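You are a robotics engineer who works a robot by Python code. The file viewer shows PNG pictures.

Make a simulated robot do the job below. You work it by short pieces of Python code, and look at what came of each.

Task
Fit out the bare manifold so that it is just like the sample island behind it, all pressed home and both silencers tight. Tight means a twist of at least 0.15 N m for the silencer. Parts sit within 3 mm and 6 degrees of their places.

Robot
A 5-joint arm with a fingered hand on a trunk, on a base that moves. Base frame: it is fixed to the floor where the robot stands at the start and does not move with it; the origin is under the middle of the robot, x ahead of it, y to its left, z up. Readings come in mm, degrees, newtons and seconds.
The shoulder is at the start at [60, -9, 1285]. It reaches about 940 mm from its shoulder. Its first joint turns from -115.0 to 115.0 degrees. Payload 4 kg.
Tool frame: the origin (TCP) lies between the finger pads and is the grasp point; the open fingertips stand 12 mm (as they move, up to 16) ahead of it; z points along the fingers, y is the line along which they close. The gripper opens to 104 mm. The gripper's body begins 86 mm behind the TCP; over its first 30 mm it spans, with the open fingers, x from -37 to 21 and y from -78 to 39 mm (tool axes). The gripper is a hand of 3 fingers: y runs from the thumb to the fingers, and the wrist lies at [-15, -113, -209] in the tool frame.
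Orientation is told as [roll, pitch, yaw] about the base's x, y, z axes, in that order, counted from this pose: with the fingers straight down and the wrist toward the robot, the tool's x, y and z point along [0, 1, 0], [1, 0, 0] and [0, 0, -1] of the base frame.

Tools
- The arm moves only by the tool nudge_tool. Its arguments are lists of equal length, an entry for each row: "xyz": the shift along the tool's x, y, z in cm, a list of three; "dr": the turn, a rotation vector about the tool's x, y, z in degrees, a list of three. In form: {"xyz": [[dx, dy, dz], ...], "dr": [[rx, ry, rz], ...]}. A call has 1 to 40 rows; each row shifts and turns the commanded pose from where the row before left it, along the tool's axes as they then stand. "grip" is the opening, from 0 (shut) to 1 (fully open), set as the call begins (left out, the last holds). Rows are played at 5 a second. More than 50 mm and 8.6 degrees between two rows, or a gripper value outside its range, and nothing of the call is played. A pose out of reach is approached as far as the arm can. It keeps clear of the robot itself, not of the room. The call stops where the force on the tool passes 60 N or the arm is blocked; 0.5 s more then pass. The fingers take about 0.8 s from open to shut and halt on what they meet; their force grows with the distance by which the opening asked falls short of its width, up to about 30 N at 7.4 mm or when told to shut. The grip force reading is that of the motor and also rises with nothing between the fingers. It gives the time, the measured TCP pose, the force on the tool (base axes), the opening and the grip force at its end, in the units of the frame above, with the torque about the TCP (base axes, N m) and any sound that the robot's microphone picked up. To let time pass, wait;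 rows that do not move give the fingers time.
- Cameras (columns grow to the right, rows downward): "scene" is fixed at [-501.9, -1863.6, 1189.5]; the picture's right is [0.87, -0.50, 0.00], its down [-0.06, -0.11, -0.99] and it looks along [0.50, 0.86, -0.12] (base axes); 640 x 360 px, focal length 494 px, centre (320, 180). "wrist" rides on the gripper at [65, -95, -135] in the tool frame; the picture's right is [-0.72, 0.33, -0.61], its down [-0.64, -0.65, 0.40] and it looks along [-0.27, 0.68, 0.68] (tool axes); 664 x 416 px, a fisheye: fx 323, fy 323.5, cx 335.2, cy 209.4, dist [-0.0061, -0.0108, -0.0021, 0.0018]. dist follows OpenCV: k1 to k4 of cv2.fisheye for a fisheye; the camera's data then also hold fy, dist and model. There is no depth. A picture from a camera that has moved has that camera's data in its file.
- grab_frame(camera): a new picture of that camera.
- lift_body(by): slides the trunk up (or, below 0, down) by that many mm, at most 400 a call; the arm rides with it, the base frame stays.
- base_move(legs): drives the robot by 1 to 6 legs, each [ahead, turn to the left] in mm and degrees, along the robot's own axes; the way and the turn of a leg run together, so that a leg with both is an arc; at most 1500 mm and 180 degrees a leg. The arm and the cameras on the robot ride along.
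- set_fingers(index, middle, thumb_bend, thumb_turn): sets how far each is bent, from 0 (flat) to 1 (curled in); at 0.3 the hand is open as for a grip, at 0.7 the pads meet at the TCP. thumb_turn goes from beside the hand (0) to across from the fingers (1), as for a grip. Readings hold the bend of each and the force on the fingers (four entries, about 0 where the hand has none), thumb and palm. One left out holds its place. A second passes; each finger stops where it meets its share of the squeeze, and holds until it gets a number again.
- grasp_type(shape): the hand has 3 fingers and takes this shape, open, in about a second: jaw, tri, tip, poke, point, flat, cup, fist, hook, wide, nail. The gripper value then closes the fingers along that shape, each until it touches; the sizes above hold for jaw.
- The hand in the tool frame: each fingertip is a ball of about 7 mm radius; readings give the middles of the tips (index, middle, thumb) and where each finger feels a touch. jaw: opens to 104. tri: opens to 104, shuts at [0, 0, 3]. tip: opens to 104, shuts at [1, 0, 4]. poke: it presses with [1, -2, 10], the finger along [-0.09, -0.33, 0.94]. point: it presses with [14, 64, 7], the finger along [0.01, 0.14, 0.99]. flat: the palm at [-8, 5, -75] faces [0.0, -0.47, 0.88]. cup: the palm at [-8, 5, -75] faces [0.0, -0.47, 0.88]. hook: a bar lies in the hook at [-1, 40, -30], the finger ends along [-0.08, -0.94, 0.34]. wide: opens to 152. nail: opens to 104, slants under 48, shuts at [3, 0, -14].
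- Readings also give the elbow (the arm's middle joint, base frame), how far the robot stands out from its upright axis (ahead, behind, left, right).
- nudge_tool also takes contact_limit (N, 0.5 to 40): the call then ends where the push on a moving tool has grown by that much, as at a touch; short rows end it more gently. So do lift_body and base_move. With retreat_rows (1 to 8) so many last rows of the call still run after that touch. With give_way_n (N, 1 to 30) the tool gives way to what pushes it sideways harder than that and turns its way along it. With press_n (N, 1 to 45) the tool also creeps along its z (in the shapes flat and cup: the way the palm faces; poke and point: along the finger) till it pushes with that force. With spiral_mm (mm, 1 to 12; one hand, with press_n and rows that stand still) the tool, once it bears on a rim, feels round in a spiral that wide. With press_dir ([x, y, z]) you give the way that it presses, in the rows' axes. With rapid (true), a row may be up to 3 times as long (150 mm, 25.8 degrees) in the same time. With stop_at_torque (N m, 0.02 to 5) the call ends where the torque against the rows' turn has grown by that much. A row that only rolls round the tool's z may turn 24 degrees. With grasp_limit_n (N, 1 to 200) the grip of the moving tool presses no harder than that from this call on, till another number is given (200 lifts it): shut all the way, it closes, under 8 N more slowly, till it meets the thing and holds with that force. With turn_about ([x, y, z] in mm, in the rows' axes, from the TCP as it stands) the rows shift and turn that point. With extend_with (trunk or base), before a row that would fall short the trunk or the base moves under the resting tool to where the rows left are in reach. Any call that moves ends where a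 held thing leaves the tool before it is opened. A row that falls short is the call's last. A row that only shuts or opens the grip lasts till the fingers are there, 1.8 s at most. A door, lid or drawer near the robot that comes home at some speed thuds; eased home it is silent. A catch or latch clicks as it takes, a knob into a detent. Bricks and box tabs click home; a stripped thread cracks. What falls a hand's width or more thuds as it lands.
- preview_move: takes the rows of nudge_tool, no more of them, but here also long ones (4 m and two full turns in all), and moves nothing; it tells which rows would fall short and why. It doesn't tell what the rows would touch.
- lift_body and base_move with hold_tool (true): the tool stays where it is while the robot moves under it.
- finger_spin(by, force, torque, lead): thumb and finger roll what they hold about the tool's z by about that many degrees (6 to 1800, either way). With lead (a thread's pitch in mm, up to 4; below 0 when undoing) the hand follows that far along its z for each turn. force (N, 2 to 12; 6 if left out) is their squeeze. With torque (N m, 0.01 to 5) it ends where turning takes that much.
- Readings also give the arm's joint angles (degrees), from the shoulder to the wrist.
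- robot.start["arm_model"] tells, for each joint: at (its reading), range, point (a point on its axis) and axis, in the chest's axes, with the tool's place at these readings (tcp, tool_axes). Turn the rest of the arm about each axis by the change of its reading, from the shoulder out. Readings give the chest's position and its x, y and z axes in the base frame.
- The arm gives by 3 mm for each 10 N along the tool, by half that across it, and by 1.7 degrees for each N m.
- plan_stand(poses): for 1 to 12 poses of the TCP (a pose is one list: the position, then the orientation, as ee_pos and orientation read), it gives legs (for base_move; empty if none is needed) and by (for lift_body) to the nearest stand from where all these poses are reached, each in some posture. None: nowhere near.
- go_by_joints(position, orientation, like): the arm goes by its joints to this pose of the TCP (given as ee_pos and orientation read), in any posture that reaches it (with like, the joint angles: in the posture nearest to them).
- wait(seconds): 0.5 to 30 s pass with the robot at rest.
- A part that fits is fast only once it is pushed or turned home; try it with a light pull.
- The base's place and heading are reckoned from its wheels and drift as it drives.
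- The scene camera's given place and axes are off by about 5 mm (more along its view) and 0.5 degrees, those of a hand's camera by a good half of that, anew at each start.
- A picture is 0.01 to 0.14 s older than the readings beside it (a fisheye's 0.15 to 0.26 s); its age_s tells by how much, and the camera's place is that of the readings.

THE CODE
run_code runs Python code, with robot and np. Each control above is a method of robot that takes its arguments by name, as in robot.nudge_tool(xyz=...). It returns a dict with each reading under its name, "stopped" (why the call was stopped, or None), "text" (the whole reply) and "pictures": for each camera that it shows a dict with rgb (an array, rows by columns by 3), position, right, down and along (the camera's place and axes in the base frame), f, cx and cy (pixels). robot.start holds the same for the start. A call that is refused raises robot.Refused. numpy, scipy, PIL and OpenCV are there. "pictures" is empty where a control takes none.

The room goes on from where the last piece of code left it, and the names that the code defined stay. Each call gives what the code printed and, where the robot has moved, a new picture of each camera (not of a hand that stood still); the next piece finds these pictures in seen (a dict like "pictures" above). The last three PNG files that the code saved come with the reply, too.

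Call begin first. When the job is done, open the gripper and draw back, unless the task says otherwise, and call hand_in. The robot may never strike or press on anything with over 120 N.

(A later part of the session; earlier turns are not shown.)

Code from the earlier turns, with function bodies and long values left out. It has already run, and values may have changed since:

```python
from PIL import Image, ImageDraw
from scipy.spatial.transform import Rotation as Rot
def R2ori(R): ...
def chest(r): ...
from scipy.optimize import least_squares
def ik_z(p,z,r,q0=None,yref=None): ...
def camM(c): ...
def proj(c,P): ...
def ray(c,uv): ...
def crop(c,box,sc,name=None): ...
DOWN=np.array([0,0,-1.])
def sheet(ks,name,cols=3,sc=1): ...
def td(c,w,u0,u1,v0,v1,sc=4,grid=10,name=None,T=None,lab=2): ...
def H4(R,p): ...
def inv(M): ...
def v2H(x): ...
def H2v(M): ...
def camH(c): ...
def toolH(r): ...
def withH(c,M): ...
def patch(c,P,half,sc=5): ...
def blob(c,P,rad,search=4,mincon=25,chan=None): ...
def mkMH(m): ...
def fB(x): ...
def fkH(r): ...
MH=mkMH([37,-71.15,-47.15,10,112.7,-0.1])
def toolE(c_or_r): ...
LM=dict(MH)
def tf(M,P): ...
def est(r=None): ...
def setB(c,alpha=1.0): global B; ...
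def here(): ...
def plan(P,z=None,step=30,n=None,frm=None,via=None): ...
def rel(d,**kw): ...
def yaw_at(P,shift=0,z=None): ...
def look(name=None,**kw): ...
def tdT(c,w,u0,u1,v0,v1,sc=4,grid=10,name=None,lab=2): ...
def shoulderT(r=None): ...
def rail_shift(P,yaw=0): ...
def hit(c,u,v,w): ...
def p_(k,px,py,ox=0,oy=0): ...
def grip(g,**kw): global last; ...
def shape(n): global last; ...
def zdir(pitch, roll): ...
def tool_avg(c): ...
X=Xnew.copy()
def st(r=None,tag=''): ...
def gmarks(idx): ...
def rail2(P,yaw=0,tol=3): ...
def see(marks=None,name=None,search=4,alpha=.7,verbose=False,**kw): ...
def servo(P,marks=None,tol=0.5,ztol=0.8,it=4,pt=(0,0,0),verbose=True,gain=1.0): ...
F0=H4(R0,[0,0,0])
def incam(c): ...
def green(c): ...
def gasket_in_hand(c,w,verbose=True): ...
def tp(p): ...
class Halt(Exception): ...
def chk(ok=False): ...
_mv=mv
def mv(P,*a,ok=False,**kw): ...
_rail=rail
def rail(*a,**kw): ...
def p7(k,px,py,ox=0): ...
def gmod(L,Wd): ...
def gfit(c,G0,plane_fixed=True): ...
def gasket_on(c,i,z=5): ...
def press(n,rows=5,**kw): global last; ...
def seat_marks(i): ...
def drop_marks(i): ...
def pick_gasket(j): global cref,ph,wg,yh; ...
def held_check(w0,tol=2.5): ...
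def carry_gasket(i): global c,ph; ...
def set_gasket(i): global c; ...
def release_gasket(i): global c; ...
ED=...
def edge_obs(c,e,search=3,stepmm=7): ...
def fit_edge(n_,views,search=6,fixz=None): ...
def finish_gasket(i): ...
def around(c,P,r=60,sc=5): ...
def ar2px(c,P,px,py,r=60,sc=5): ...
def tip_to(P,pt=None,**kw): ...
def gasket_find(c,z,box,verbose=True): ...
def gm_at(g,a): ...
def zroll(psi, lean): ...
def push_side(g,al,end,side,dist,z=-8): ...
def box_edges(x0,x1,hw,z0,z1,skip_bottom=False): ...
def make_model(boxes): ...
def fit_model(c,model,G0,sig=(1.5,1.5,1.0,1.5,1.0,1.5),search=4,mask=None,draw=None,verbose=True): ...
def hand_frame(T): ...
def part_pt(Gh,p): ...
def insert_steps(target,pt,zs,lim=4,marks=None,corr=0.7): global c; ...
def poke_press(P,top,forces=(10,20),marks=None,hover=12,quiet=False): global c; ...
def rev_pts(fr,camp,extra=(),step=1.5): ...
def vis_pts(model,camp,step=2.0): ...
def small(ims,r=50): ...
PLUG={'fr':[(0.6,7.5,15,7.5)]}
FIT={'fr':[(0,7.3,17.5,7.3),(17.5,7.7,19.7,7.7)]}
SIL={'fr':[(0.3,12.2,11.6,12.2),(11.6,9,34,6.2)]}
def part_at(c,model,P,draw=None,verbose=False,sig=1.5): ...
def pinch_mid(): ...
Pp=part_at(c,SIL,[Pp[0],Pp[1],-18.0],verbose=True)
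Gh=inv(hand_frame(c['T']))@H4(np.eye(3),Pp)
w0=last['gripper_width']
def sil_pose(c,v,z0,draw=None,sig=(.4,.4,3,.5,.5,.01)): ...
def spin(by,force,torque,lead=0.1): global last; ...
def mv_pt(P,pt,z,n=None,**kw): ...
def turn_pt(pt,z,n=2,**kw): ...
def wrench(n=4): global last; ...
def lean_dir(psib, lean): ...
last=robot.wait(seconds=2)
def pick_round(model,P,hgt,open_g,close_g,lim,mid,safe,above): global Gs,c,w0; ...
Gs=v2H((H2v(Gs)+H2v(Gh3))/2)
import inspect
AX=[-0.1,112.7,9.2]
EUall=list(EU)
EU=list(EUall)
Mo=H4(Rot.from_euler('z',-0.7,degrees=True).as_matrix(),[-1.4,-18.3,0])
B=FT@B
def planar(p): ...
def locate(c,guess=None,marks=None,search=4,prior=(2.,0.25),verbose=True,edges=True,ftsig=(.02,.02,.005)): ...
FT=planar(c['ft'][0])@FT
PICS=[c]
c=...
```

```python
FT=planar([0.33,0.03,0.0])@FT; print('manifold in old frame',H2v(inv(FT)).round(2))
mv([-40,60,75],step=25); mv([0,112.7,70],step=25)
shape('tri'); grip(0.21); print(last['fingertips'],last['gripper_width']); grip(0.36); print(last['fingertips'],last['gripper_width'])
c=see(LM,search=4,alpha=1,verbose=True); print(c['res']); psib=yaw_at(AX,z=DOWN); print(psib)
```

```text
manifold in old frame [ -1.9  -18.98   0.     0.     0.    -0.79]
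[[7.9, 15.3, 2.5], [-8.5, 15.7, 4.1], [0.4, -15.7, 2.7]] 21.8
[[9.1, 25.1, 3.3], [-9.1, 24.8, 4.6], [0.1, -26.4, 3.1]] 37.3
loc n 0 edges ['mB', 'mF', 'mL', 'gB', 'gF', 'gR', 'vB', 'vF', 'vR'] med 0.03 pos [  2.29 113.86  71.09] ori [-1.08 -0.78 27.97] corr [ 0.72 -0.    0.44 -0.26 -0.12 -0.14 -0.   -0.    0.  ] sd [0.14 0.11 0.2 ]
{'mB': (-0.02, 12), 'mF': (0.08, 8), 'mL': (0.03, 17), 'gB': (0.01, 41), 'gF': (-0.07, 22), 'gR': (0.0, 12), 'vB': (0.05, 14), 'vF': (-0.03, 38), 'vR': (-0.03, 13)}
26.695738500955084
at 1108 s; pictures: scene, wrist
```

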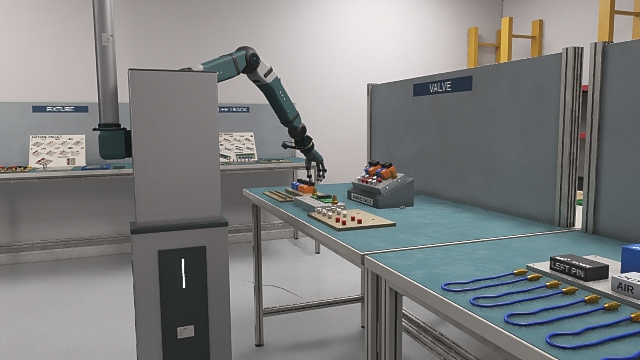

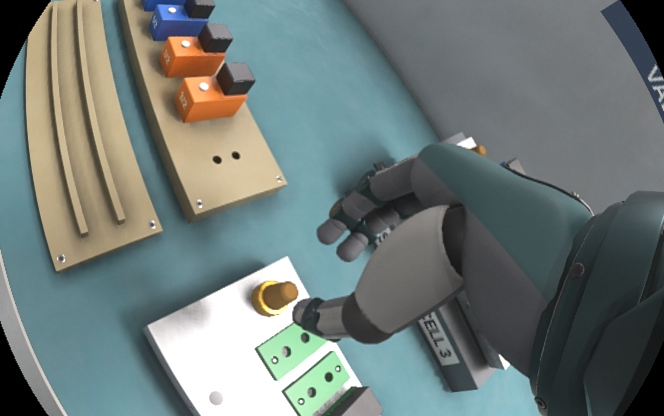

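```python
mid3=[-0.1,0.8,3.3]; grip(0.32); AX=[-0.1,112.7,9.2]
tip_to([-0.1,112.7,45],pt=mid3,step=8); c=servo([-0.1,112.7,45],LM,pt=mid3,tol=1,ztol=2,verbose=False)
tip_to([-0.1,112.7,13],pt=mid3,step=4,contact_limit=3)
turn_pt(mid3,lean_dir(psib,-3),n=3); c=servo(AX,LM,pt=mid3,tol=.45,ztol=.6,gain=.8); F0_,M0=wrench(12); print(F0_,M0); st()
grip(0.1,grasp_limit_n=22); st(); F,M=wrench(); print('grip',F.round(1),(M-M0).round(3)); wg=last['gripper_width']
for ln in [-2.2,-1.4,-0.7,0,0.7,1.4,2.1,2.8,3.5,4.2,5]:
    turn_pt(mid3,lean_dir(psib,ln)); F,M=wrench(5); print(ln,F.round(1),(M-M0).round(3),last['gripper_width'],last['grip_force'],last.get('heard'),R2ori(here()[:3,:3]).round(1),last['fingertips'])
    if (M-M0)[2]>0.2 or np.linalg.norm(F)>7 or abs(last['gripper_width']-wg)>2.5: break
F,M=wrench(8); print('hold',F.round(1),(M-M0).round(3))
```

```text
servo n 0 err [-0.3   0.99 -5.55] ori [-4.5  -0.74 32.29]
  servo n 0 err [-0.07  0.53 -0.69] ori [-4.39 -0.76 32.33]
  servo n 0 err [-0.24  0.51  0.02] ori [-4.4  -0.74 32.32]
  servo n 0 err [-0.64 -0.39 -0.15] ori [-4.45 -0.73 32.31]
  servo n 0 err [0.54 0.2  0.04] ori [-4.38 -0.74 32.35]
[-0.00213829 -0.03835521  0.36666667] [ 0.00644311  0.001904   -0.00416667]
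 pos [ -1.4 112.5  12.5] ori [-4.1 -0.7 32.3] F [-0.   0.2  0.3] w 32.7 gf 0.1 ff [0.0, 0.0, 0.1, 0.1, 0.3, 0.0]  {'touch': [None, None, [4.4, -28.2, 11.9]]}
 pos [ -1.9 112.1  12.6] ori [-4.1 -0.7 32.3] F [-0.4 -0.9  0.1] w 20.5 gf 22.2 ff [8.2, 7.3, 0.0, 0.0, 18.2, 0.0]  {'touch': [[7.2, 11.6, 3.7], [-6.4, 11.7, 1.6], [0.2, -11.5, 2.1]]}
grip [-2.1 -1.3  0.3] [-0.028  0.007 -0.001]
-2.2 [-2.9 -0.5  0.1] [-0.016  0.017  0.02 ] 20.0 21.8 None [-3.3 -0.8 31.2] [[8.8, 16.1, 3.0], [-9.8, 14.5, 1.9], [0.2, -16.2, 2.2]]
-1.4 [-2.8  0.4 -0.1] [-0.017  0.011  0.022] 19.2 22.1 None [-2.8 -0.7 30.3] [[9.1, 15.2, 3.4], [-9.2, 14.9, 3.5], [0.2, -16.2, 2.2]]
-0.7 [-0.4 -0.3  0.6] [-0.032  0.016  0.02 ] 19.1 15.7 None [-2.  -0.7 29.4] [[9.4, 16.4, 3.4], [-9.1, 16.6, 3.3], [-0.3, -16.1, 3.3]]
0 [-0.3 -1.8 -0. ] [-0.002 -0.017  0.052] 19.0 21.4 None [-1.2 -0.9 28.3] [[7.9, 15.5, 3.3], [-9.3, 14.5, 3.5], [-1.5, -15.8, 2.1]]
0.7 [ 0.4 -2.7 -0. ] [-0.02  -0.016  0.09 ] 18.9 21.8 None [-0.6 -0.7 27.5] [[7.9, 15.5, 3.3], [-9.4, 15.6, 2.1], [-1.5, -15.8, 2.1]]
1.4 [-0.8 -3.2  0.4] [-0.026 -0.007  0.142] 18.9 22.0 None [ 0.1 -0.7 26.6] [[7.9, 15.5, 3.3], [-8.9, 15.2, 1.6], [-1.5, -15.8, 2.1]]
2.1 [-0.3 -4.   0.4] [-0.013 -0.011  0.156] 18.9 22.2 None [ 0.6 -0.6 25.8] [[7.9, 15.5, 3.3], [-8.9, 15.2, 1.6], [-1.5, -15.8, 2.1]]
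2.8 [-0.7 -2.8  0.5] [-0.018 -0.004  0.186] 19.1 21.9 None [ 1.5 -0.7 24.6] [[7.9, 15.5, 3.3], [-8.9, 16.0, 1.7], [-1.5, -15.8, 2.1]]
3.5 [ 0.3 -1.7 -0.1] [-0.05  -0.031  0.076] 19.1 21.7 None [ 2.3 -0.7 23.5] [[7.9, 15.5, 3.3], [-8.9, 16.0, 1.7], [2.3, -16.1, 2.4]]
4.2 [-2.7  1.4  0.2] [-0.027 -0.05   0.012] 19.2 22.6 None [ 3.  -0.8 22.5] [[8.7, 15.0, 3.0], [-8.9, 16.0, 1.7], [0.4, -16.1, 2.3]]
5 [-2.   1.9  0.4] [-0.056 -0.036 -0.01 ] 19.2 22.0 None [ 3.8 -0.8 21.4] [[8.7, 15.0, 3.0], [-8.9, 16.0, 1.7], [0.4, -16.1, 2.3]]
hold [-1.6  4.   0.2] [-0.007 -0.035 -0.04 ]
at 1168 s; pictures: scene, wrist
```

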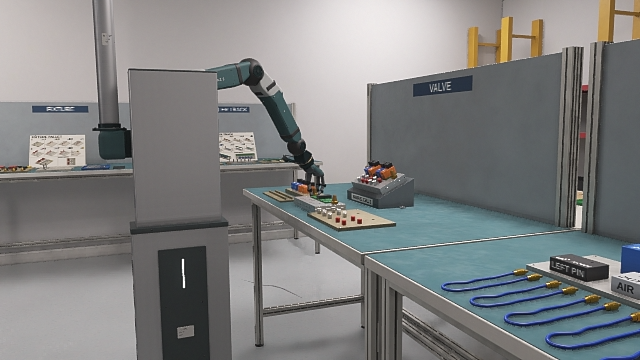

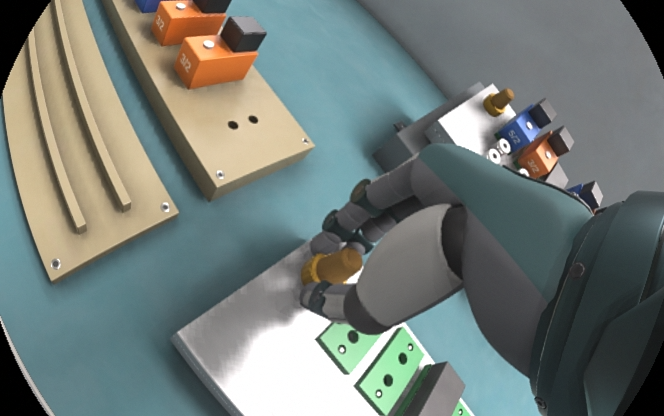

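```python
SOUNDS=[]
if not hasattr(robot,'_inner'):
    class RW:
        def __init__(s,r): s._inner=r
        def __getattr__(s,k):
            a=getattr(s._inner,k)
            if callable(a) and not isinstance(a,type):
                def g(*aa,**kw):
                    r=a(*aa,**kw)
                    if isinstance(r,dict) and r.get('heard'): SOUNDS.append((r.get('clock'),k,r['heard'])); print('   HEARD',SOUNDS[-1])
                    return r
                return g
            return a
    robot=RW(robot)
grip(0.32); st(); F,M=wrench(8); print('open',F.round(1),(M-M0).round(3))
c=see(LM,verbose=True,alpha=1,ftsig=(2,2,.5)); print(c['res'])
ims=[None]; G=sil_pose(c,112.7,0,ims,sig=(.01,.01,3,.01,.01,.01)); sheet(ims[1:],'a.png',1)
```

```text
pos [ -2.4 111.8  11.5] ori [ 3.8 -0.8 21.3] F [-0.5  1.8  0.2] w 34.7 gf 0.1 ff [0.1, 0.3, 0.0, 0.0, 0.1, 0.0]  
open [0.  0.1 0.3] [-0.003 -0.018  0.003]
loc n 0 edges ['mB', 'mF', 'mL', 'gB', 'gF', 'gR', 'vB', 'vF', 'vR'] med 0.02 pos [ -1.92 113.05  12.17] ori [ 3.55 -0.73 21.43] corr [ 0.68  0.95  0.88 -0.26 -0.02 -0.01 -0.52 -0.12 -0.04] sd [0.08 0.09 0.18]
{'mB': (-0.0, 8), 'mF': (-0.0, 6), 'mL': (-0.0, 14), 'gB': (-0.01, 35), 'gF': (-0.02, 12), 'gR': (0.01, 12), 'vB': (-0.01, 15), 'vF': (0.02, 30), 'vR': (-0.01, 13)}
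fit [-0.1, 112.7, -0.2, -0.0, -0.0, 0.0] n 150 / 155 med px 0.49 sd [0.01, 0.01, 0.09, 0.01, 0.01, 0.01]
at 1174 s; pictures: scene, wrist, a.png
```

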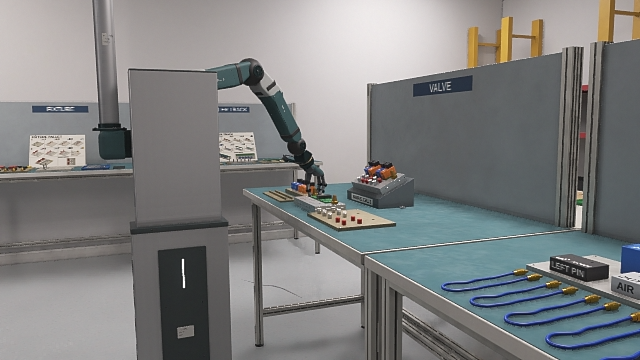

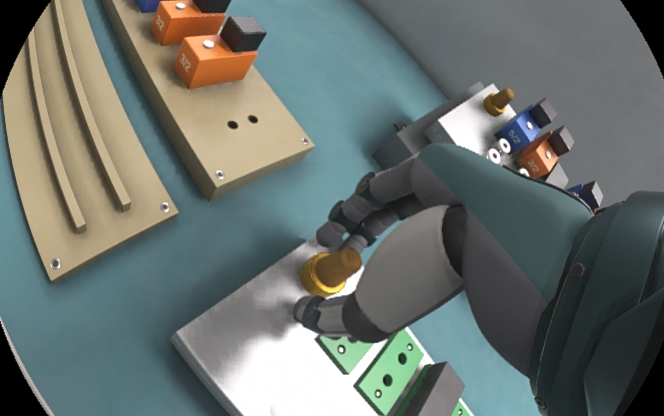

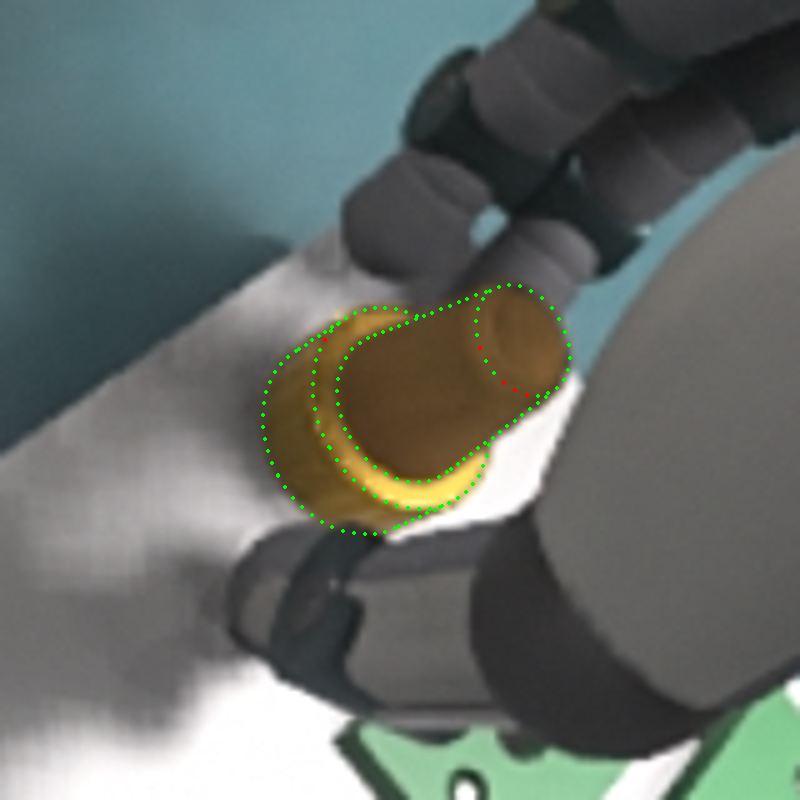

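```python
rel([0,0,1]); turn_pt(mid3,lean_dir(psib,-3),n=3); c=servo([-0.1,112.7,9.0],LM,pt=mid3,tol=.5,ztol=.6,gain=.8,verbose=False); print(tf(c['T'],mid3)); F0_,M0=wrench(12); print(F0_,M0); st()
grip(0.1,grasp_limit_n=22); st(); F,M=wrench(); print('grip',F.round(1),(M-M0).round(3)); wg=last['gripper_width']
for ln in [-1.8,-0.8,0,0.7,1.4,2.1,2.8,3.5,4.2,5]:
    turn_pt(mid3,lean_dir(psib,ln)); F,M=wrench(5); print(ln,F.round(1),(M-M0).round(3),last['gripper_width'],last['grip_force'],R2ori(here()[:3,:3]).round(1),last['fingertips'])
    if (M-M0)[2]>0.165 or np.linalg.norm(F)>7 or abs(last['gripper_width']-wg)>2.5: break
F,M=wrench(8); print('hold',F.round(1),(M-M0).round(3)); print(SOUNDS)
```

```text
[-9.90873764e-02  1.13227686e+02  9.25284037e+00]
[0.34890681 0.17956199 2.30083333] [-0.01410401  0.05004547  0.        ]
 pos [ -0.8 113.2  12.3] ori [-4.2 -0.6 32.5] F [0.5 0.4 2.2] w 33.4 gf 0.1 ff [0.0, 0.0, 0.0, 0.0, 3.0, 0.0]  {'touch': [None, None, [3.1, -31.7, 12.0]]}
 pos [ -1.3 112.1  12.1] ori [-4.2 -0.6 32.6] F [-0.6 -0.5  2.5] w 18.7 gf 22.0 ff [9.1, 10.8, 0.0, 0.1, 22.0, 0.1]  {'touch': [[6.6, 11.1, 3.9], [-6.9, 11.8, 3.5], [0.1, -11.9, 3.3]]}
grip [-1.4 -2.1  1.5] [ 0.011 -0.015 -0.01 ]
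-1.8 [ 0.1 -1.1  0.2] [ 0.013 -0.058  0.026] 18.3 21.7 [-3.2 -0.8 31.1] [[7.7, 14.3, 2.8], [-8.7, 16.2, 2.9], [-1.6, -15.4, 1.4]]
-0.8 [ 0.5 -2.4  0.2] [-0.003 -0.071  0.048] 18.4 22.2 [-2.  -0.8 29.4] [[7.7, 14.3, 2.8], [-8.7, 16.2, 2.9], [-1.6, -15.4, 1.4]]
0 [ 1.1 -2.5  0.2] [-0.043 -0.047  0.08 ] 18.1 21.7 [-1.5 -0.7 28.6] [[9.8, 14.9, 3.6], [-8.7, 16.2, 2.9], [-1.6, -15.4, 1.4]]
0.7 [ 3.1 -3.4 -0.1] [-0.011 -0.068  0.102] 18.1 22.5 [-0.6 -0.6 27.4] [[9.8, 14.9, 3.6], [-8.7, 16.2, 2.9], [-1.6, -15.4, 1.4]]
1.4 [ 3.1 -4.9 -0. ] [-0.053 -0.049  0.128] 18.0 22.6 [ 0.2 -0.7 26.3] [[9.8, 14.9, 3.6], [-9.8, 14.7, 2.9], [-1.6, -15.4, 1.4]]
2.1 [ 2.1 -4.   0.2] [-0.037 -0.046  0.142] 17.4 22.5 [ 0.9 -0.6 25.4] [[8.5, 14.1, 2.9], [-9.8, 14.7, 2.9], [-1.0, -15.6, 2.5]]
2.8 [ 2.4 -3.5  0.1] [-0.066 -0.053  0.166] 17.8 21.9 [ 1.4 -0.6 24.7] [[8.1, 13.4, 3.0], [-9.1, 15.0, 3.2], [-0.8, -17.4, 3.7]]
hold [ 2.6 -3.2 -0. ] [-0.05  -0.017  0.159]
[]
at 1216 s; pictures: scene, wrist
```

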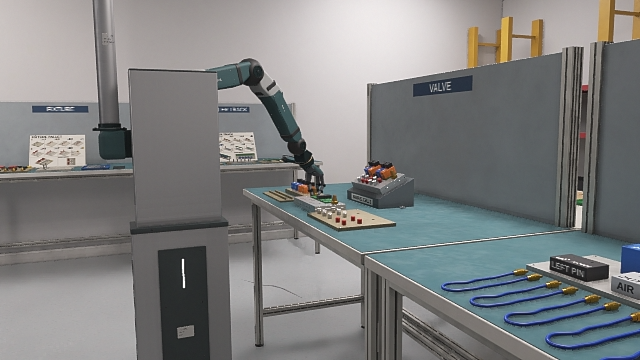

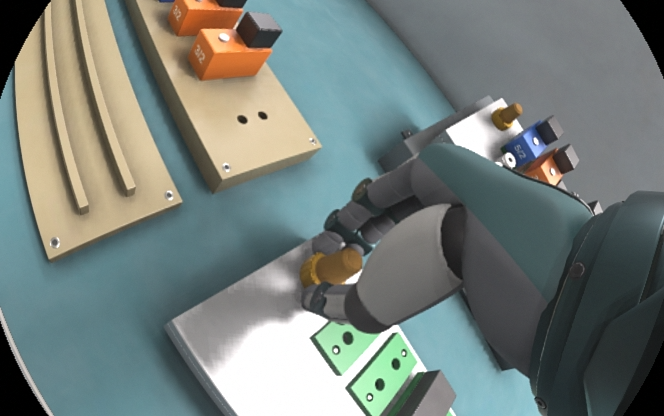

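```python
for ln in [3.5,4.2]:
    turn_pt(mid3,lean_dir(psib,ln)); F,M=wrench(4); print(ln,F.round(1),(M-M0).round(3),last['gripper_width'],last['grip_force'],R2ori(here()[:3,:3]).round(1),last['fingertips'])
    if (M-M0)[2]>0.185 or (M-M0)[2]<0.12 or np.linalg.norm(F)>8: break
grip(0.34); st(); rel([0,0,6],step=2); mv([here()[0,3],here()[1,3],65],z=DOWN,step=8); st()
mv([-60,40,75],step=25); c=see(LM,verbose=True,alpha=1,ftsig=(2,2,.5)); print(SOUNDS)
```

```text
3.5 [ 2.1 -1.9 -0.1] [-0.062 -0.032  0.185] 17.9 21.9 [ 2.  -0.8 23.7] [[8.1, 13.4, 3.0], [-9.1, 15.0, 3.2], [-0.8, -17.4, 3.7]]
4.2 [ 1.2 -2.7 -1.4] [-0.061 -0.057  0.123] 16.6 22.2 [ 2.9 -0.9 22.7] [[9.2, 13.8, 3.0], [-9.1, 15.0, 3.2], [2.3, -15.8, 2.9]]
 pos [ -0.5 112.7  12.9] ori [ 3.  -1.  22.4] F [-0.1 -0.2 -0.8] w 36.0 gf 0.0 ff [0.0, 0.0, 0.1, 0.0, 0.0, 0.1]  
 pos [ -1.5 112.2  63.6] ori [-0.9 -0.7 28.1] F [ 0.1  0.  -0.2] w 35.7 gf 0.0 ff [0.0, 0.1, 0.0, 0.0, 0.1, 0.0]  
loc n 4 edges ['mB', 'mF', 'mL', 'gB', 'gF', 'gR', 'vB', 'vF', 'vR', 'tL'] med 0.02 pos [-61.06  39.22  73.68] ori [-1.29 -0.99 24.71] corr [-0.83  0.46 -0.6  -0.04 -0.12  0.21 -0.01 -0.07  0.07] sd [0.1  0.11 0.19]
[]
at 1226 s; pictures: scene, wrist
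```

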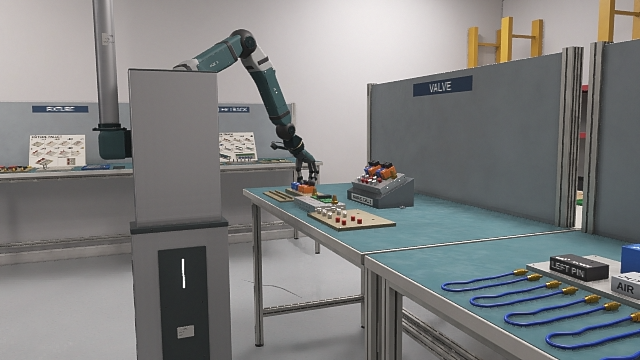

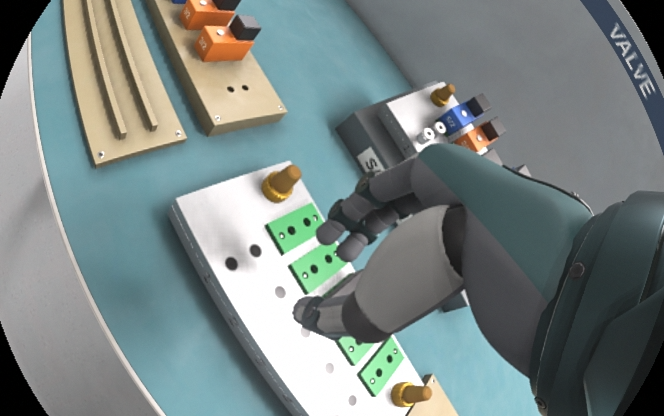

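```python
def ikT(P,shift=0,z=None,dz=0):
    Bi=inv(B); r=dict(last); c_,C=chest(last); r['chest position']=c_+C[:,0]*shift+np.array([0,0,dz])
    q,R,e=ik_z(tf(Bi,P),Bi[:3,:3]@(DOWN if z is None else z),r,[60,50,0,80,0,-10,0]); return np.round(q,0),round(R2ori(B[:3,:3]@R)[2],1),round(e,1)
print(shoulderT()); print([(j['range']) for j in robot.start['arm_model']['joints']] if 'joints' in robot.start['arm_model'] else robot.start['arm_model'])
for sh in (-280,-330,-380):
  for dz in (0,-100):
    print('shift',sh,dz)
    for P in [(-47,74,15),(-71,74,15),(-47,0,15),(-71,-37,15),(-71,-74,15),(-47,74,60),(-95,-190,-5),(-95,-410,-5)]:
        print('  ',P,*ikT(P,sh,dz=dz))
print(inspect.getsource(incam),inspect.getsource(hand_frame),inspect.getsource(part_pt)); print(len(FIT[0]),FIT[1],PLUG[1])
```

```text
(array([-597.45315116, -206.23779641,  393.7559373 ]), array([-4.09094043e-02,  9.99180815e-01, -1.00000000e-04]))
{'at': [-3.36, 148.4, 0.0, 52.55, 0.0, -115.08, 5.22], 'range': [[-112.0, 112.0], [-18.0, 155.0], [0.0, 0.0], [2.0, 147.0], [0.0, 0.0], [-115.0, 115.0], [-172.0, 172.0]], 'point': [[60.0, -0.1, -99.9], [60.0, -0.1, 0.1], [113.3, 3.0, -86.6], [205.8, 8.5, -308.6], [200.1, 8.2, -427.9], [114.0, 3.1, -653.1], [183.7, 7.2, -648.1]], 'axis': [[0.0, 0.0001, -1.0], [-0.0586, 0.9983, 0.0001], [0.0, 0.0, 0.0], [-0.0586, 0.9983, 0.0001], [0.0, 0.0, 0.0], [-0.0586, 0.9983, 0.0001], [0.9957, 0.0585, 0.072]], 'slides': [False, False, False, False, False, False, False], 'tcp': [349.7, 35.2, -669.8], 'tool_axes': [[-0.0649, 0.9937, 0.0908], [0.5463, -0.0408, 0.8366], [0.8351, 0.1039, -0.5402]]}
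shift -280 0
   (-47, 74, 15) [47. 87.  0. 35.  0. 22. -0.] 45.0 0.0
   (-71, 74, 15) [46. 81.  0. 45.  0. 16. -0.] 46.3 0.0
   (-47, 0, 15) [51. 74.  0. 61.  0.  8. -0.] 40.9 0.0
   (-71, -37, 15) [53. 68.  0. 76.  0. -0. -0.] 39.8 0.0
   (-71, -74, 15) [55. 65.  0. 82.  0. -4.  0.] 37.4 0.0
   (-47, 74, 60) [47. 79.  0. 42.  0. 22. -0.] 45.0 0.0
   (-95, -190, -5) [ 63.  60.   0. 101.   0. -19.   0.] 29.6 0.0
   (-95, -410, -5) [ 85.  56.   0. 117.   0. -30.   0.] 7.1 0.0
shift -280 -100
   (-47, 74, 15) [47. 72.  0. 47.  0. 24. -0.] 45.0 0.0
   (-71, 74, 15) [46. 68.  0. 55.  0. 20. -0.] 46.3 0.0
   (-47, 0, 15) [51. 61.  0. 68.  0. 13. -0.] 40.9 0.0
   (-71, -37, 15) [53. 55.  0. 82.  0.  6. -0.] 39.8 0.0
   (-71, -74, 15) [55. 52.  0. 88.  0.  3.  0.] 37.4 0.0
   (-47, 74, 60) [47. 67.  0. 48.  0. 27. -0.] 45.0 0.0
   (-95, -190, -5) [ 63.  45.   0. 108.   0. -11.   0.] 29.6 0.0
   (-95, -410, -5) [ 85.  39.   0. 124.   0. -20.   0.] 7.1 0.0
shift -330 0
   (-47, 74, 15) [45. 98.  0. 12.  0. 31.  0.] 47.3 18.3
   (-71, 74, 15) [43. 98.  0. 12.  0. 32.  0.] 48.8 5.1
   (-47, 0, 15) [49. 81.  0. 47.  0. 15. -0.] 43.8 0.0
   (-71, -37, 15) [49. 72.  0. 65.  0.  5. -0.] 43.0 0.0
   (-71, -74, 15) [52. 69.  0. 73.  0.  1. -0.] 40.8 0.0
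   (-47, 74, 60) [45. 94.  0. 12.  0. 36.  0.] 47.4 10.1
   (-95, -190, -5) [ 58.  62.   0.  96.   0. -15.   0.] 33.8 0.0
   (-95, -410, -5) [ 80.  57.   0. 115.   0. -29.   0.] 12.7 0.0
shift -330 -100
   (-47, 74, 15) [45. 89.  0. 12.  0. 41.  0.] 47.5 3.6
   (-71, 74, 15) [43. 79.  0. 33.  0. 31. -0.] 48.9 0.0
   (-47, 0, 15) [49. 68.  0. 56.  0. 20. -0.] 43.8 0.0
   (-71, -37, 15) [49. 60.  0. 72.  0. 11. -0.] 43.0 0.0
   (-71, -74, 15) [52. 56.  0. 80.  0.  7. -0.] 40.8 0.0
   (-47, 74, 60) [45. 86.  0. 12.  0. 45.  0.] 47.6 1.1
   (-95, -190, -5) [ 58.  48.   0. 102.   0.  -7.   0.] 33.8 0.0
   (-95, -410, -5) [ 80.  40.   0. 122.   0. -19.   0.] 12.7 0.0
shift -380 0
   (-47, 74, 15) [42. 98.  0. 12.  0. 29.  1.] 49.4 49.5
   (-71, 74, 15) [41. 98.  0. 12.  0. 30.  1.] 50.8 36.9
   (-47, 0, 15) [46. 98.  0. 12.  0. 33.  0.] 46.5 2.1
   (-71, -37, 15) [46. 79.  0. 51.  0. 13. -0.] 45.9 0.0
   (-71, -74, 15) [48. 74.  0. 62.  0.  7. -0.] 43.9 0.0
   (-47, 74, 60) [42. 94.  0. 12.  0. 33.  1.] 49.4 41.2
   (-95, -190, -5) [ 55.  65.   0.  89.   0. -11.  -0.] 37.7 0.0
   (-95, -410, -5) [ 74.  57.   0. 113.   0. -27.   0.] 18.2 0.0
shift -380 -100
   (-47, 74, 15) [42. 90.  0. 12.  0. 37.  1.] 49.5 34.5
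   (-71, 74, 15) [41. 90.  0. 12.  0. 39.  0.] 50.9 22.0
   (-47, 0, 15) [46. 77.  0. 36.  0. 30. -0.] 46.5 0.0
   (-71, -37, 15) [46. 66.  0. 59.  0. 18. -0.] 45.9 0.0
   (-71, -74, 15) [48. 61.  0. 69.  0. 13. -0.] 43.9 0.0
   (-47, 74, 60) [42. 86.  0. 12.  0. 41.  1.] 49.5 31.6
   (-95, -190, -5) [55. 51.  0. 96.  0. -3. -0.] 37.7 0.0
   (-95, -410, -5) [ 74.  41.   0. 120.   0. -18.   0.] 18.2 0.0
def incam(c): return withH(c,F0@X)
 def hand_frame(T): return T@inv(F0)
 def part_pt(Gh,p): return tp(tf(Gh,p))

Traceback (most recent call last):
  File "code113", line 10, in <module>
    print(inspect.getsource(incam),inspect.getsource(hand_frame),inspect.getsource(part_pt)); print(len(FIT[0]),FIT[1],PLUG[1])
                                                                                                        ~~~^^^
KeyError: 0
at 1226 s; pictures: none, as the robot has not moved
```

```python
print(FIT,PLUG,SIL); print(F0.round(2))
mv([-70,40,100],step=25); shape('tip'); grip(0.27)
last=robot.base_move(legs=[[-268,0]]); st(); chk()
c=see(LM,search=9,alpha=1,verbose=True); print(c['res'],shoulderT())
```

```text
{'fr': [(0, 7.3, 17.5, 7.3), (17.5, 7.7, 19.7, 7.7)]} {'fr': [(0.6, 7.5, 15, 7.5)]} {'fr': [(0.3, 12.2, 11.6, 12.2), (11.6, 9, 34, 6.2)]}
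[[ 0.  1.  0.  0.]
 [ 1.  0.  0.  0.]
 [ 0.  0. -1.  0.]
 [ 0.  0.  0.  1.]]
 pos [ -59.4 -231.   102.1] ori [-1.2 -0.9 25.3] F [ 0.4 -1.2 -0.4] w 24.6 gf 0.0 ff [0.0, 0.0, 0.0, 0.0, 0.0, 0.0]  
loc n 10 edges ['mB', 'mF', 'mR', 'tL', 'tF', 'tB', 'tR'] med 0.02 pos [ -58.86 -231.87  101.25] ori [-1.31 -0.85 25.13] corr [-0.04 -0.75 -0.62 -0.12  0.   -0.18 -0.    0.    0.  ] sd [0.18 0.13 0.17]
{'f1': [-0.02, -0.06], 'r1': [-0.03, -0.01], 'f2': [-0.02, -0.03], 'r2': [0.04, 0.03], 'f3': [-0.01, 0.0], 'r3': [-0.03, 0.02], 'f4': [-0.01, 0.01], 'r4': [-0.06, 0.11], 'f5': [0.02, 0.01], 'r5': [-0.01, 0.06], 'mB': (-0.0, 26), 'mF': (0.0, 38), 'mR': (-0.04, 17), 'tL': (0.05, 28), 'tF': (-0.01, 18), 'tB': (-0.02, 26), 'tR': (-0.03, 5)} (array([-587.20314553, -477.60775962,  395.05874787]), array([-3.89940040e-02,  9.99207545e-01, -1.00000000e-04]))
at 1233 s; pictures: scene, wrist
```

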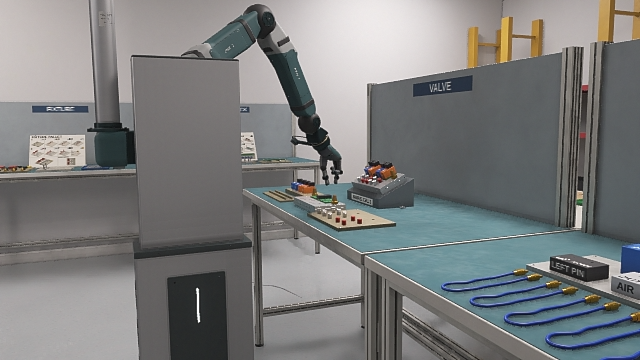

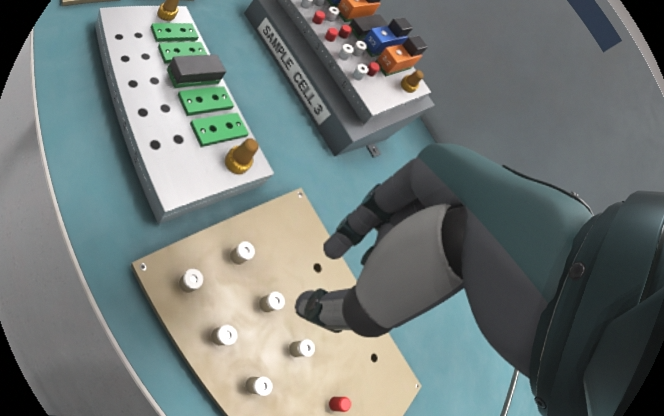

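```python
TZ=-18.0; mid=np.array([0.3,-0.8,3.5])
def zl(P,lean): return lean_dir(yaw_at(P,z=DOWN),lean)
def trayP(u,v): return tf(FT,[u,v,TZ])
def approach(model,P,hgt,lean,open_g=0.25,safe=50):
    global c,Pp
    if last['shape']!='tip': shape('tip')
    if abs(last['gripper_width']-open_g*104)>3: grip(open_g)
    z=zl(P+[0,0,hgt],lean)
    if here()[2,3]<safe-3: rel([0,0,safe-here()[2,3]],step=10)
    mv_pt([P[0],P[1],max(safe,here()[2,3]-40)],mid,z,step=25); c=see(LM,search=5,alpha=1); ims=[None]
    Pp=part_at(c,model,P,sig=3); print('part',Pp.round(2),'nominal',P.round(2))
    tip_to(Pp+[0,0,34],pt=mid,step=10); c=servo(Pp+[0,0,34],LM,tol=.8,ztol=2,pt=mid,verbose=False); Pp=part_at(c,model,Pp); print('part',Pp.round(2))
    tip_to(Pp+[0,0,hgt+.8],pt=mid,step=3,contact_limit=3)
    c=servo(Pp+[0,0,hgt],LM,tol=.45,ztol=.6,pt=mid,gain=.8,verbose=False)
    Pp=part_at(c,model,Pp,draw=ims,verbose=True); print('mid-part',(tf(c['T'],mid)-Pp).round(2),R2ori(c['T'][:3,:3]).round(1))
    return ims[1]
im=approach(FIT,trayP(-95,-210),13,-6); sheet([im],'a.png',1); st()
```

```text
part [ -91.46 -192.19  -18.  ] nominal [ -90.48 -192.27  -18.  ]
part [ -91.68 -192.17  -18.  ]
fit [-92.49, -192.1, -18.0, 0.0, -0.0, -0.0] n 79 / 97 med px 0.29 sd [0.12, 0.07, 0.01, 0.01, 0.01, 0.01]
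mid-part [ 0.9  -0.4  12.94] [-7.7 -0.3 38.8]
 pos [ -91.1 -191.6   -1.7] ori [-7.5 -0.5 38.8] F [-0.2  0.3 -0. ] w 24.6 gf 0.0 ff [0.0, 0.0, 0.0, 0.0, 0.0, 0.0]
at 1243 s; pictures: scene, wrist, a.png
```

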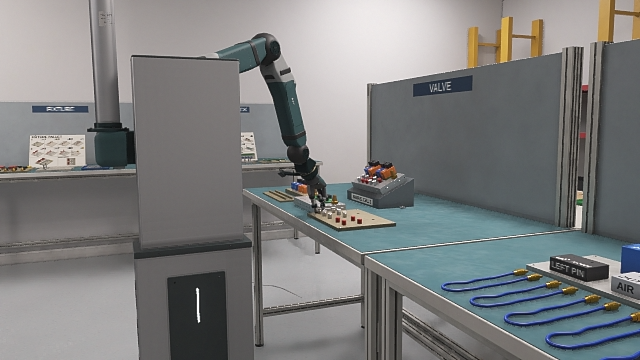

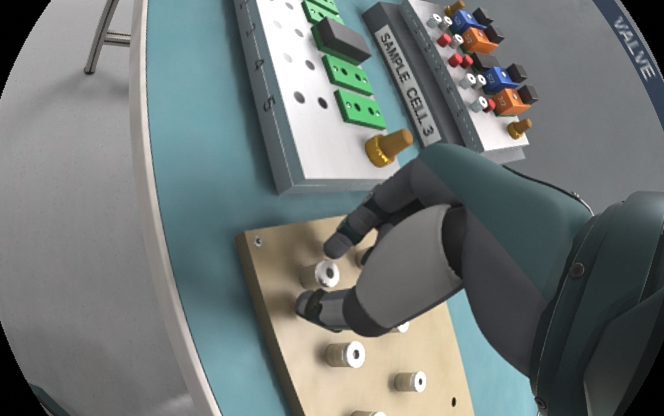

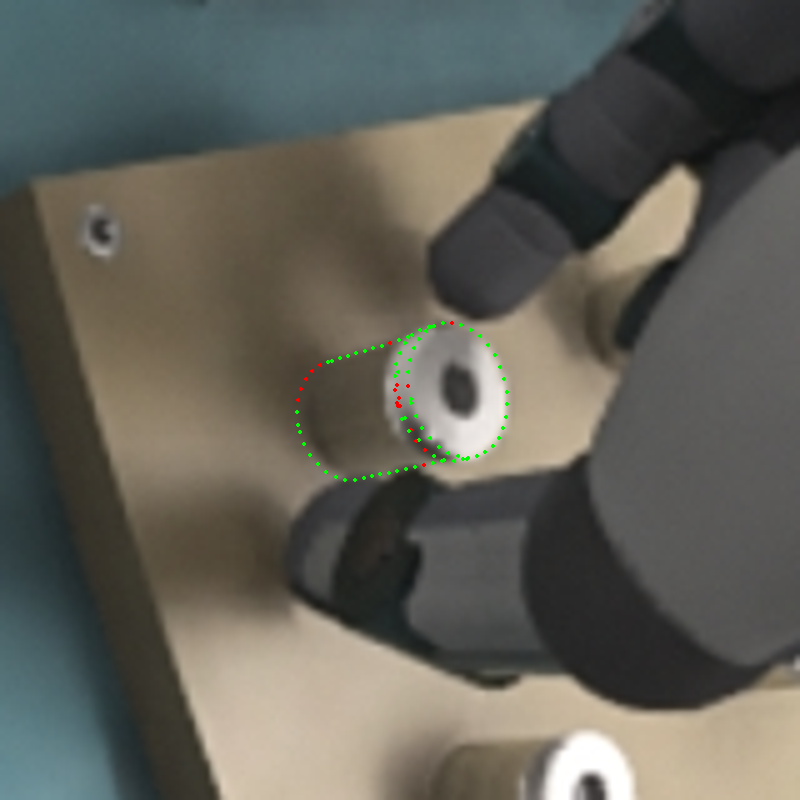

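```python
c1=c
rel([0,0,45],step=10); c2=see(LM,verbose=True,alpha=1)
rel([-30,-90,10],step=25); c3=see(LM,verbose=True,alpha=1)
FP=[(u,v) for v in (-210,-260,-310) for u in (-95,-40)]
for uv_ in FP:
    P=trayP(*uv_)+[0,0,19.5]; ob=[]
    for cc in (c1,c2,c3):
        b=blob(cc['cT'],P,2.6,3)
        if b: ob.append((cc['cT'],b[0]))
    if len(ob)>=2:
        A=np.zeros((3,3)); bb=np.zeros(3)
        for cc,p in ob:
            d=ray(cc,np.array([p]))[0]; d/=np.linalg.norm(d); Mx=np.eye(3)-np.outer(d,d); A+=Mx; bb+=Mx@cc['position']
        Q=np.linalg.solve(A,bb); print(uv_,len(ob),(Q-trayP(*uv_)).round(2),[np.round(proj(cc,Q)-p,2).tolist() for cc,p in ob])
    else: print(uv_,len(ob))
```

```text
loc n 3 edges ['mB', 'mF', 'mR', 'tL', 'tF'] med 0.02 pos [ -92.98 -190.08   43.56] ori [-7.7  -0.5  38.94] corr [ 0.54 -0.32 -0.51 -0.3  -0.11  0.01  0.   -0.    0.  ] sd [0.19 0.12 0.41]
loc n 0 edges ['mF', 'mR', 'tL', 'tF', 'tR'] med 0.02 pos [-120.31 -282.61   55.4 ] ori [-7.41 -1.13 31.32] corr [-0.61 -0.85  0.34 -0.04  0.05 -0.12  0.    0.   -0.  ] sd [0.17 0.51 0.4 ]
(-95, -210) 1
(-40, -210) 2 [-0.33 -0.05 18.51] [[-0.15, 0.03], [0.13, -0.03]]
(-95, -260) 2 [-0.12 -0.25 18.23] [[0.02, -0.01], [-0.01, 0.01]]
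(-40, -260) 1
(-95, -310) 0
(-40, -310) 3 [-0.85 -0.17 18.83] [[0.06, -0.02], [-0.07, 0.0], [0.02, 0.02]]
at 1247 s; pictures: scene, wrist
```

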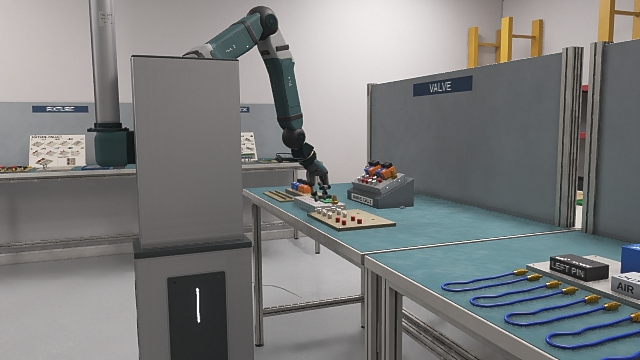

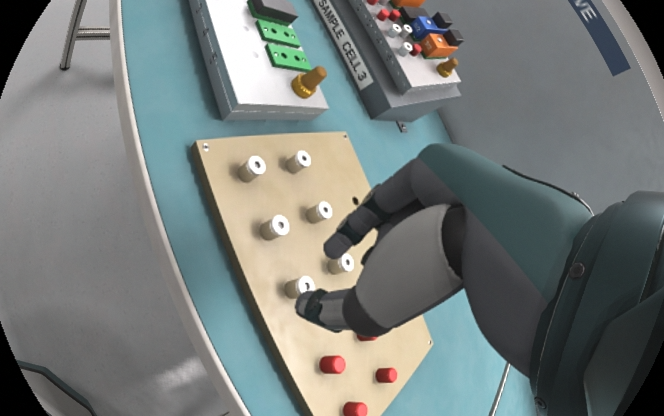

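```python
TZ=-18.8
FIT={'fr':[(0.3,7.3,15.8,7.3),(15.8,7.5,19.3,7.5)],'extra':[(19.3,2.7)]}
def overlay(cc,model,G,r_=30,sc=12):
    P,D=vis_pts(model,tf(inv(G),cc['position'])); uv=proj(cc,tf(G,P)); m=uv.mean(0).astype(int); im=crop(cc,(m[0]-r_,m[1]-r_,m[0]+r_,m[1]+r_),sc); d=ImageDraw.Draw(im)
    for p in (uv-m+r_+.5)*sc: d.ellipse([p[0]-1.5,p[1]-1.5,p[0]+1.5,p[1]+1.5],fill=(0,255,0))
    return im
ims=[overlay(cc['cT'],FIT,H4(np.eye(3),trayP(*p)),r_=27,sc=9) for cc,p in [(c1,(-95,-210)),(c1,(-95,-260)),(c1,(-40,-260)),(c2,(-95,-260)),(c3,(-95,-210)),(c3,(-95,-260))]]
sheet(ims,'a.png',3)
ims=[overlay(c3['cT'],PLUG,H4(np.eye(3),trayP(*p)),r_=27,sc=9) for p in [(-95,-380),(-40,-430)]]
sheet(ims,'b.png',2)
```

```text
at 1247 s; pictures: a.png, b.png
```

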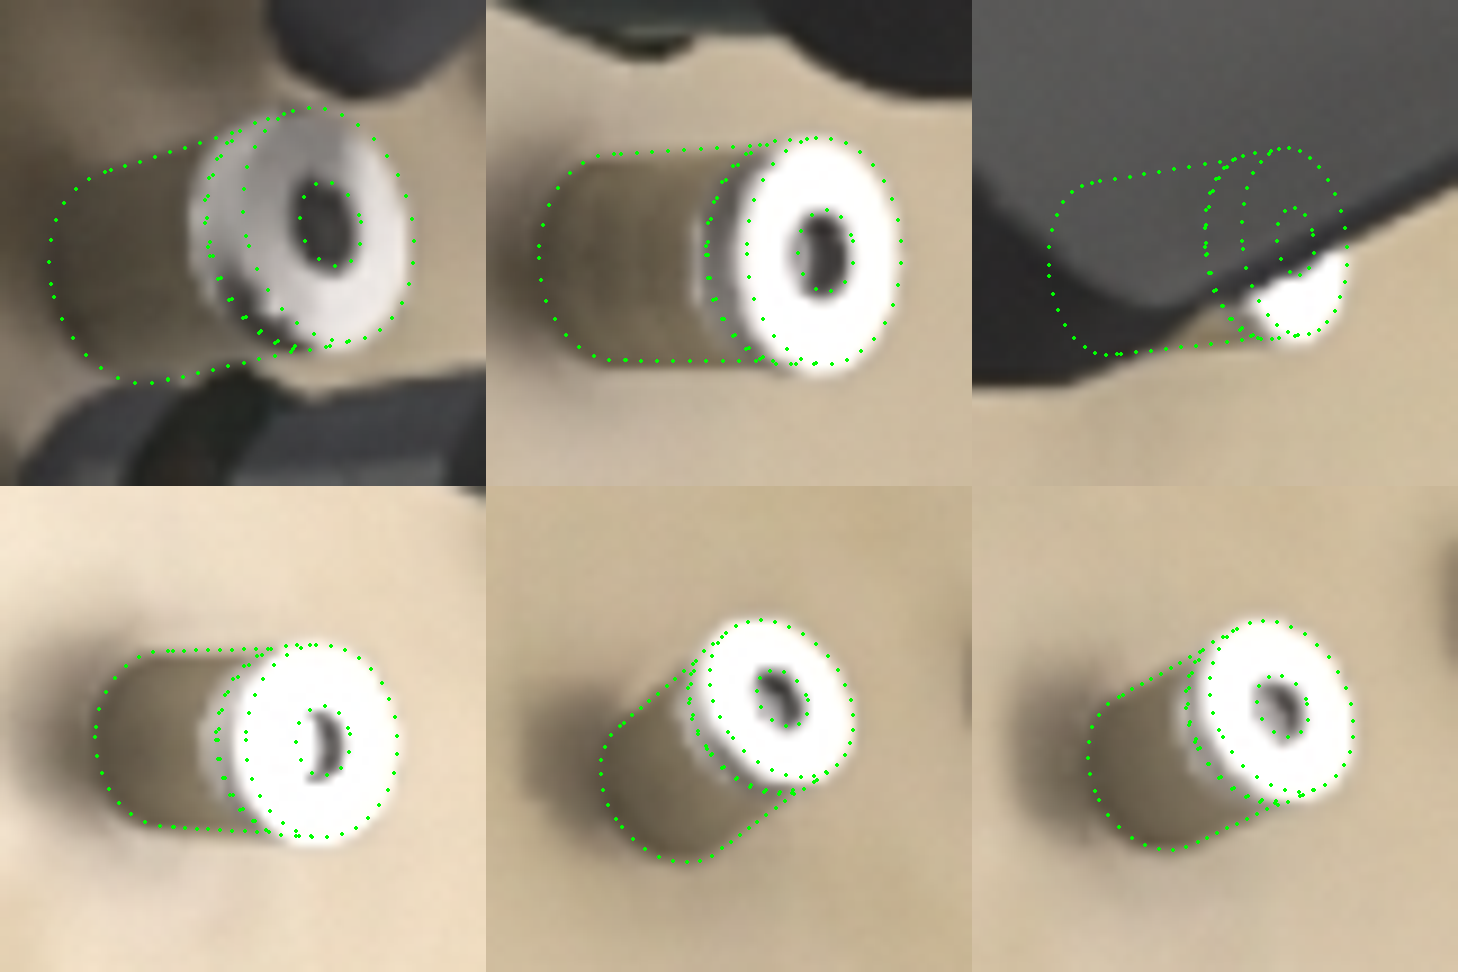

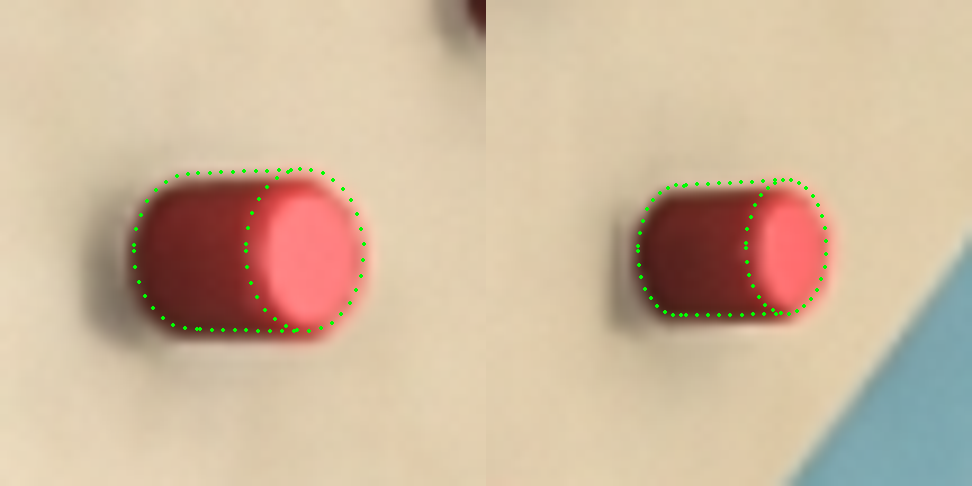

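```python
FIT={'fr':[(0.3,7.3,14.7,7.3),(14.7,7.6,19.3,7.7)],'extra':[(19.3,2.6)]}
PLUG={'fr':[(0.6,7.5,14.5,7.5),(14.5,7.5,15.9,6.3)]}
def take(model,close_g=0.06,lim=6,up=14):
    global c,Gh,Gs,w0
    Gh=inv(hand_frame(c['T']))@H4(np.eye(3),Pp); print('in hand before',H2v(Gh).round(2))
    grip(close_g,grasp_limit_n=lim); st(); chk(); w0=last['gripper_width']
    rel([0,0,up],step=1.5); st(); held_check(w0,3)
    rel([0,0,20],step=4); held_check(w0,3)
    c=see(LM); ims=[None]; Gs=fit_model(incam(c),model,Gh,sig=(1.5,1,.25,2,1.5,.01),draw=ims); return ims[1]
im=approach(FIT,trayP(-95,-210),12,-6); im2=take(FIT); sheet([im,im2],'a.png',2); st()
```

```text
part [ -91.01 -192.32  -18.8 ] nominal [ -90.48 -192.27  -18.8 ]
part [ -91.08 -192.26  -18.8 ]
fit [-91.15, -192.16, -18.8, 0.0, -0.0, 0.0] n 104 / 110 med px 0.24 sd [0.08, 0.06, 0.01, 0.01, 0.01, 0.01]
mid-part [ 0.48  0.31 11.43] [-7.5 -0.1 38.7]
in hand before [ -1.4    1.84 -14.82   7.13   2.62 -38.61]
 pos [ -89.8 -191.3   -3.8] ori [-7.4 -0.4 38.7] F [-0.1 -0.2  0.3] w 12.5 gf 5.9 ff [4.5, 0.0, 0.1, 0.1, 5.0, 0.1]  {'touch': [[1.3, 5.5, 4.0], None, [-0.4, -7.7, 3.1]]}
 pos [ -90.5 -192.5    9.8] ori [-7.4 -0.4 38.6] F [ 0.9  0.1 -0.6] w 12.5 gf 5.8 ff [4.7, 0.0, 0.0, 0.0, 4.7, 0.0]  {'touch': [[1.2, 5.4, 3.9], None, [0.2, -7.8, 2.8]]}
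fit [-0.53, 2.3, -14.63, 11.99, -0.43, -38.82] n 74 / 110 med px 0.54 sd [0.39, 0.16, 0.24, 0.62, 0.98, 0.01]
 pos [ -91.3 -191.8   29.9] ori [-7.4 -0.5 38.8] F [-0.   0.  -0.1] w 12.6 gf 6.4 ff [5.1, 0.1, 0.1, 0.0, 5.1, 0.0]  {'touch': [[1.3, 7.0, 4.1], None, [0.4, -8.0, 3.2]]}
at 1261 s; pictures: scene, wrist, a.png
```

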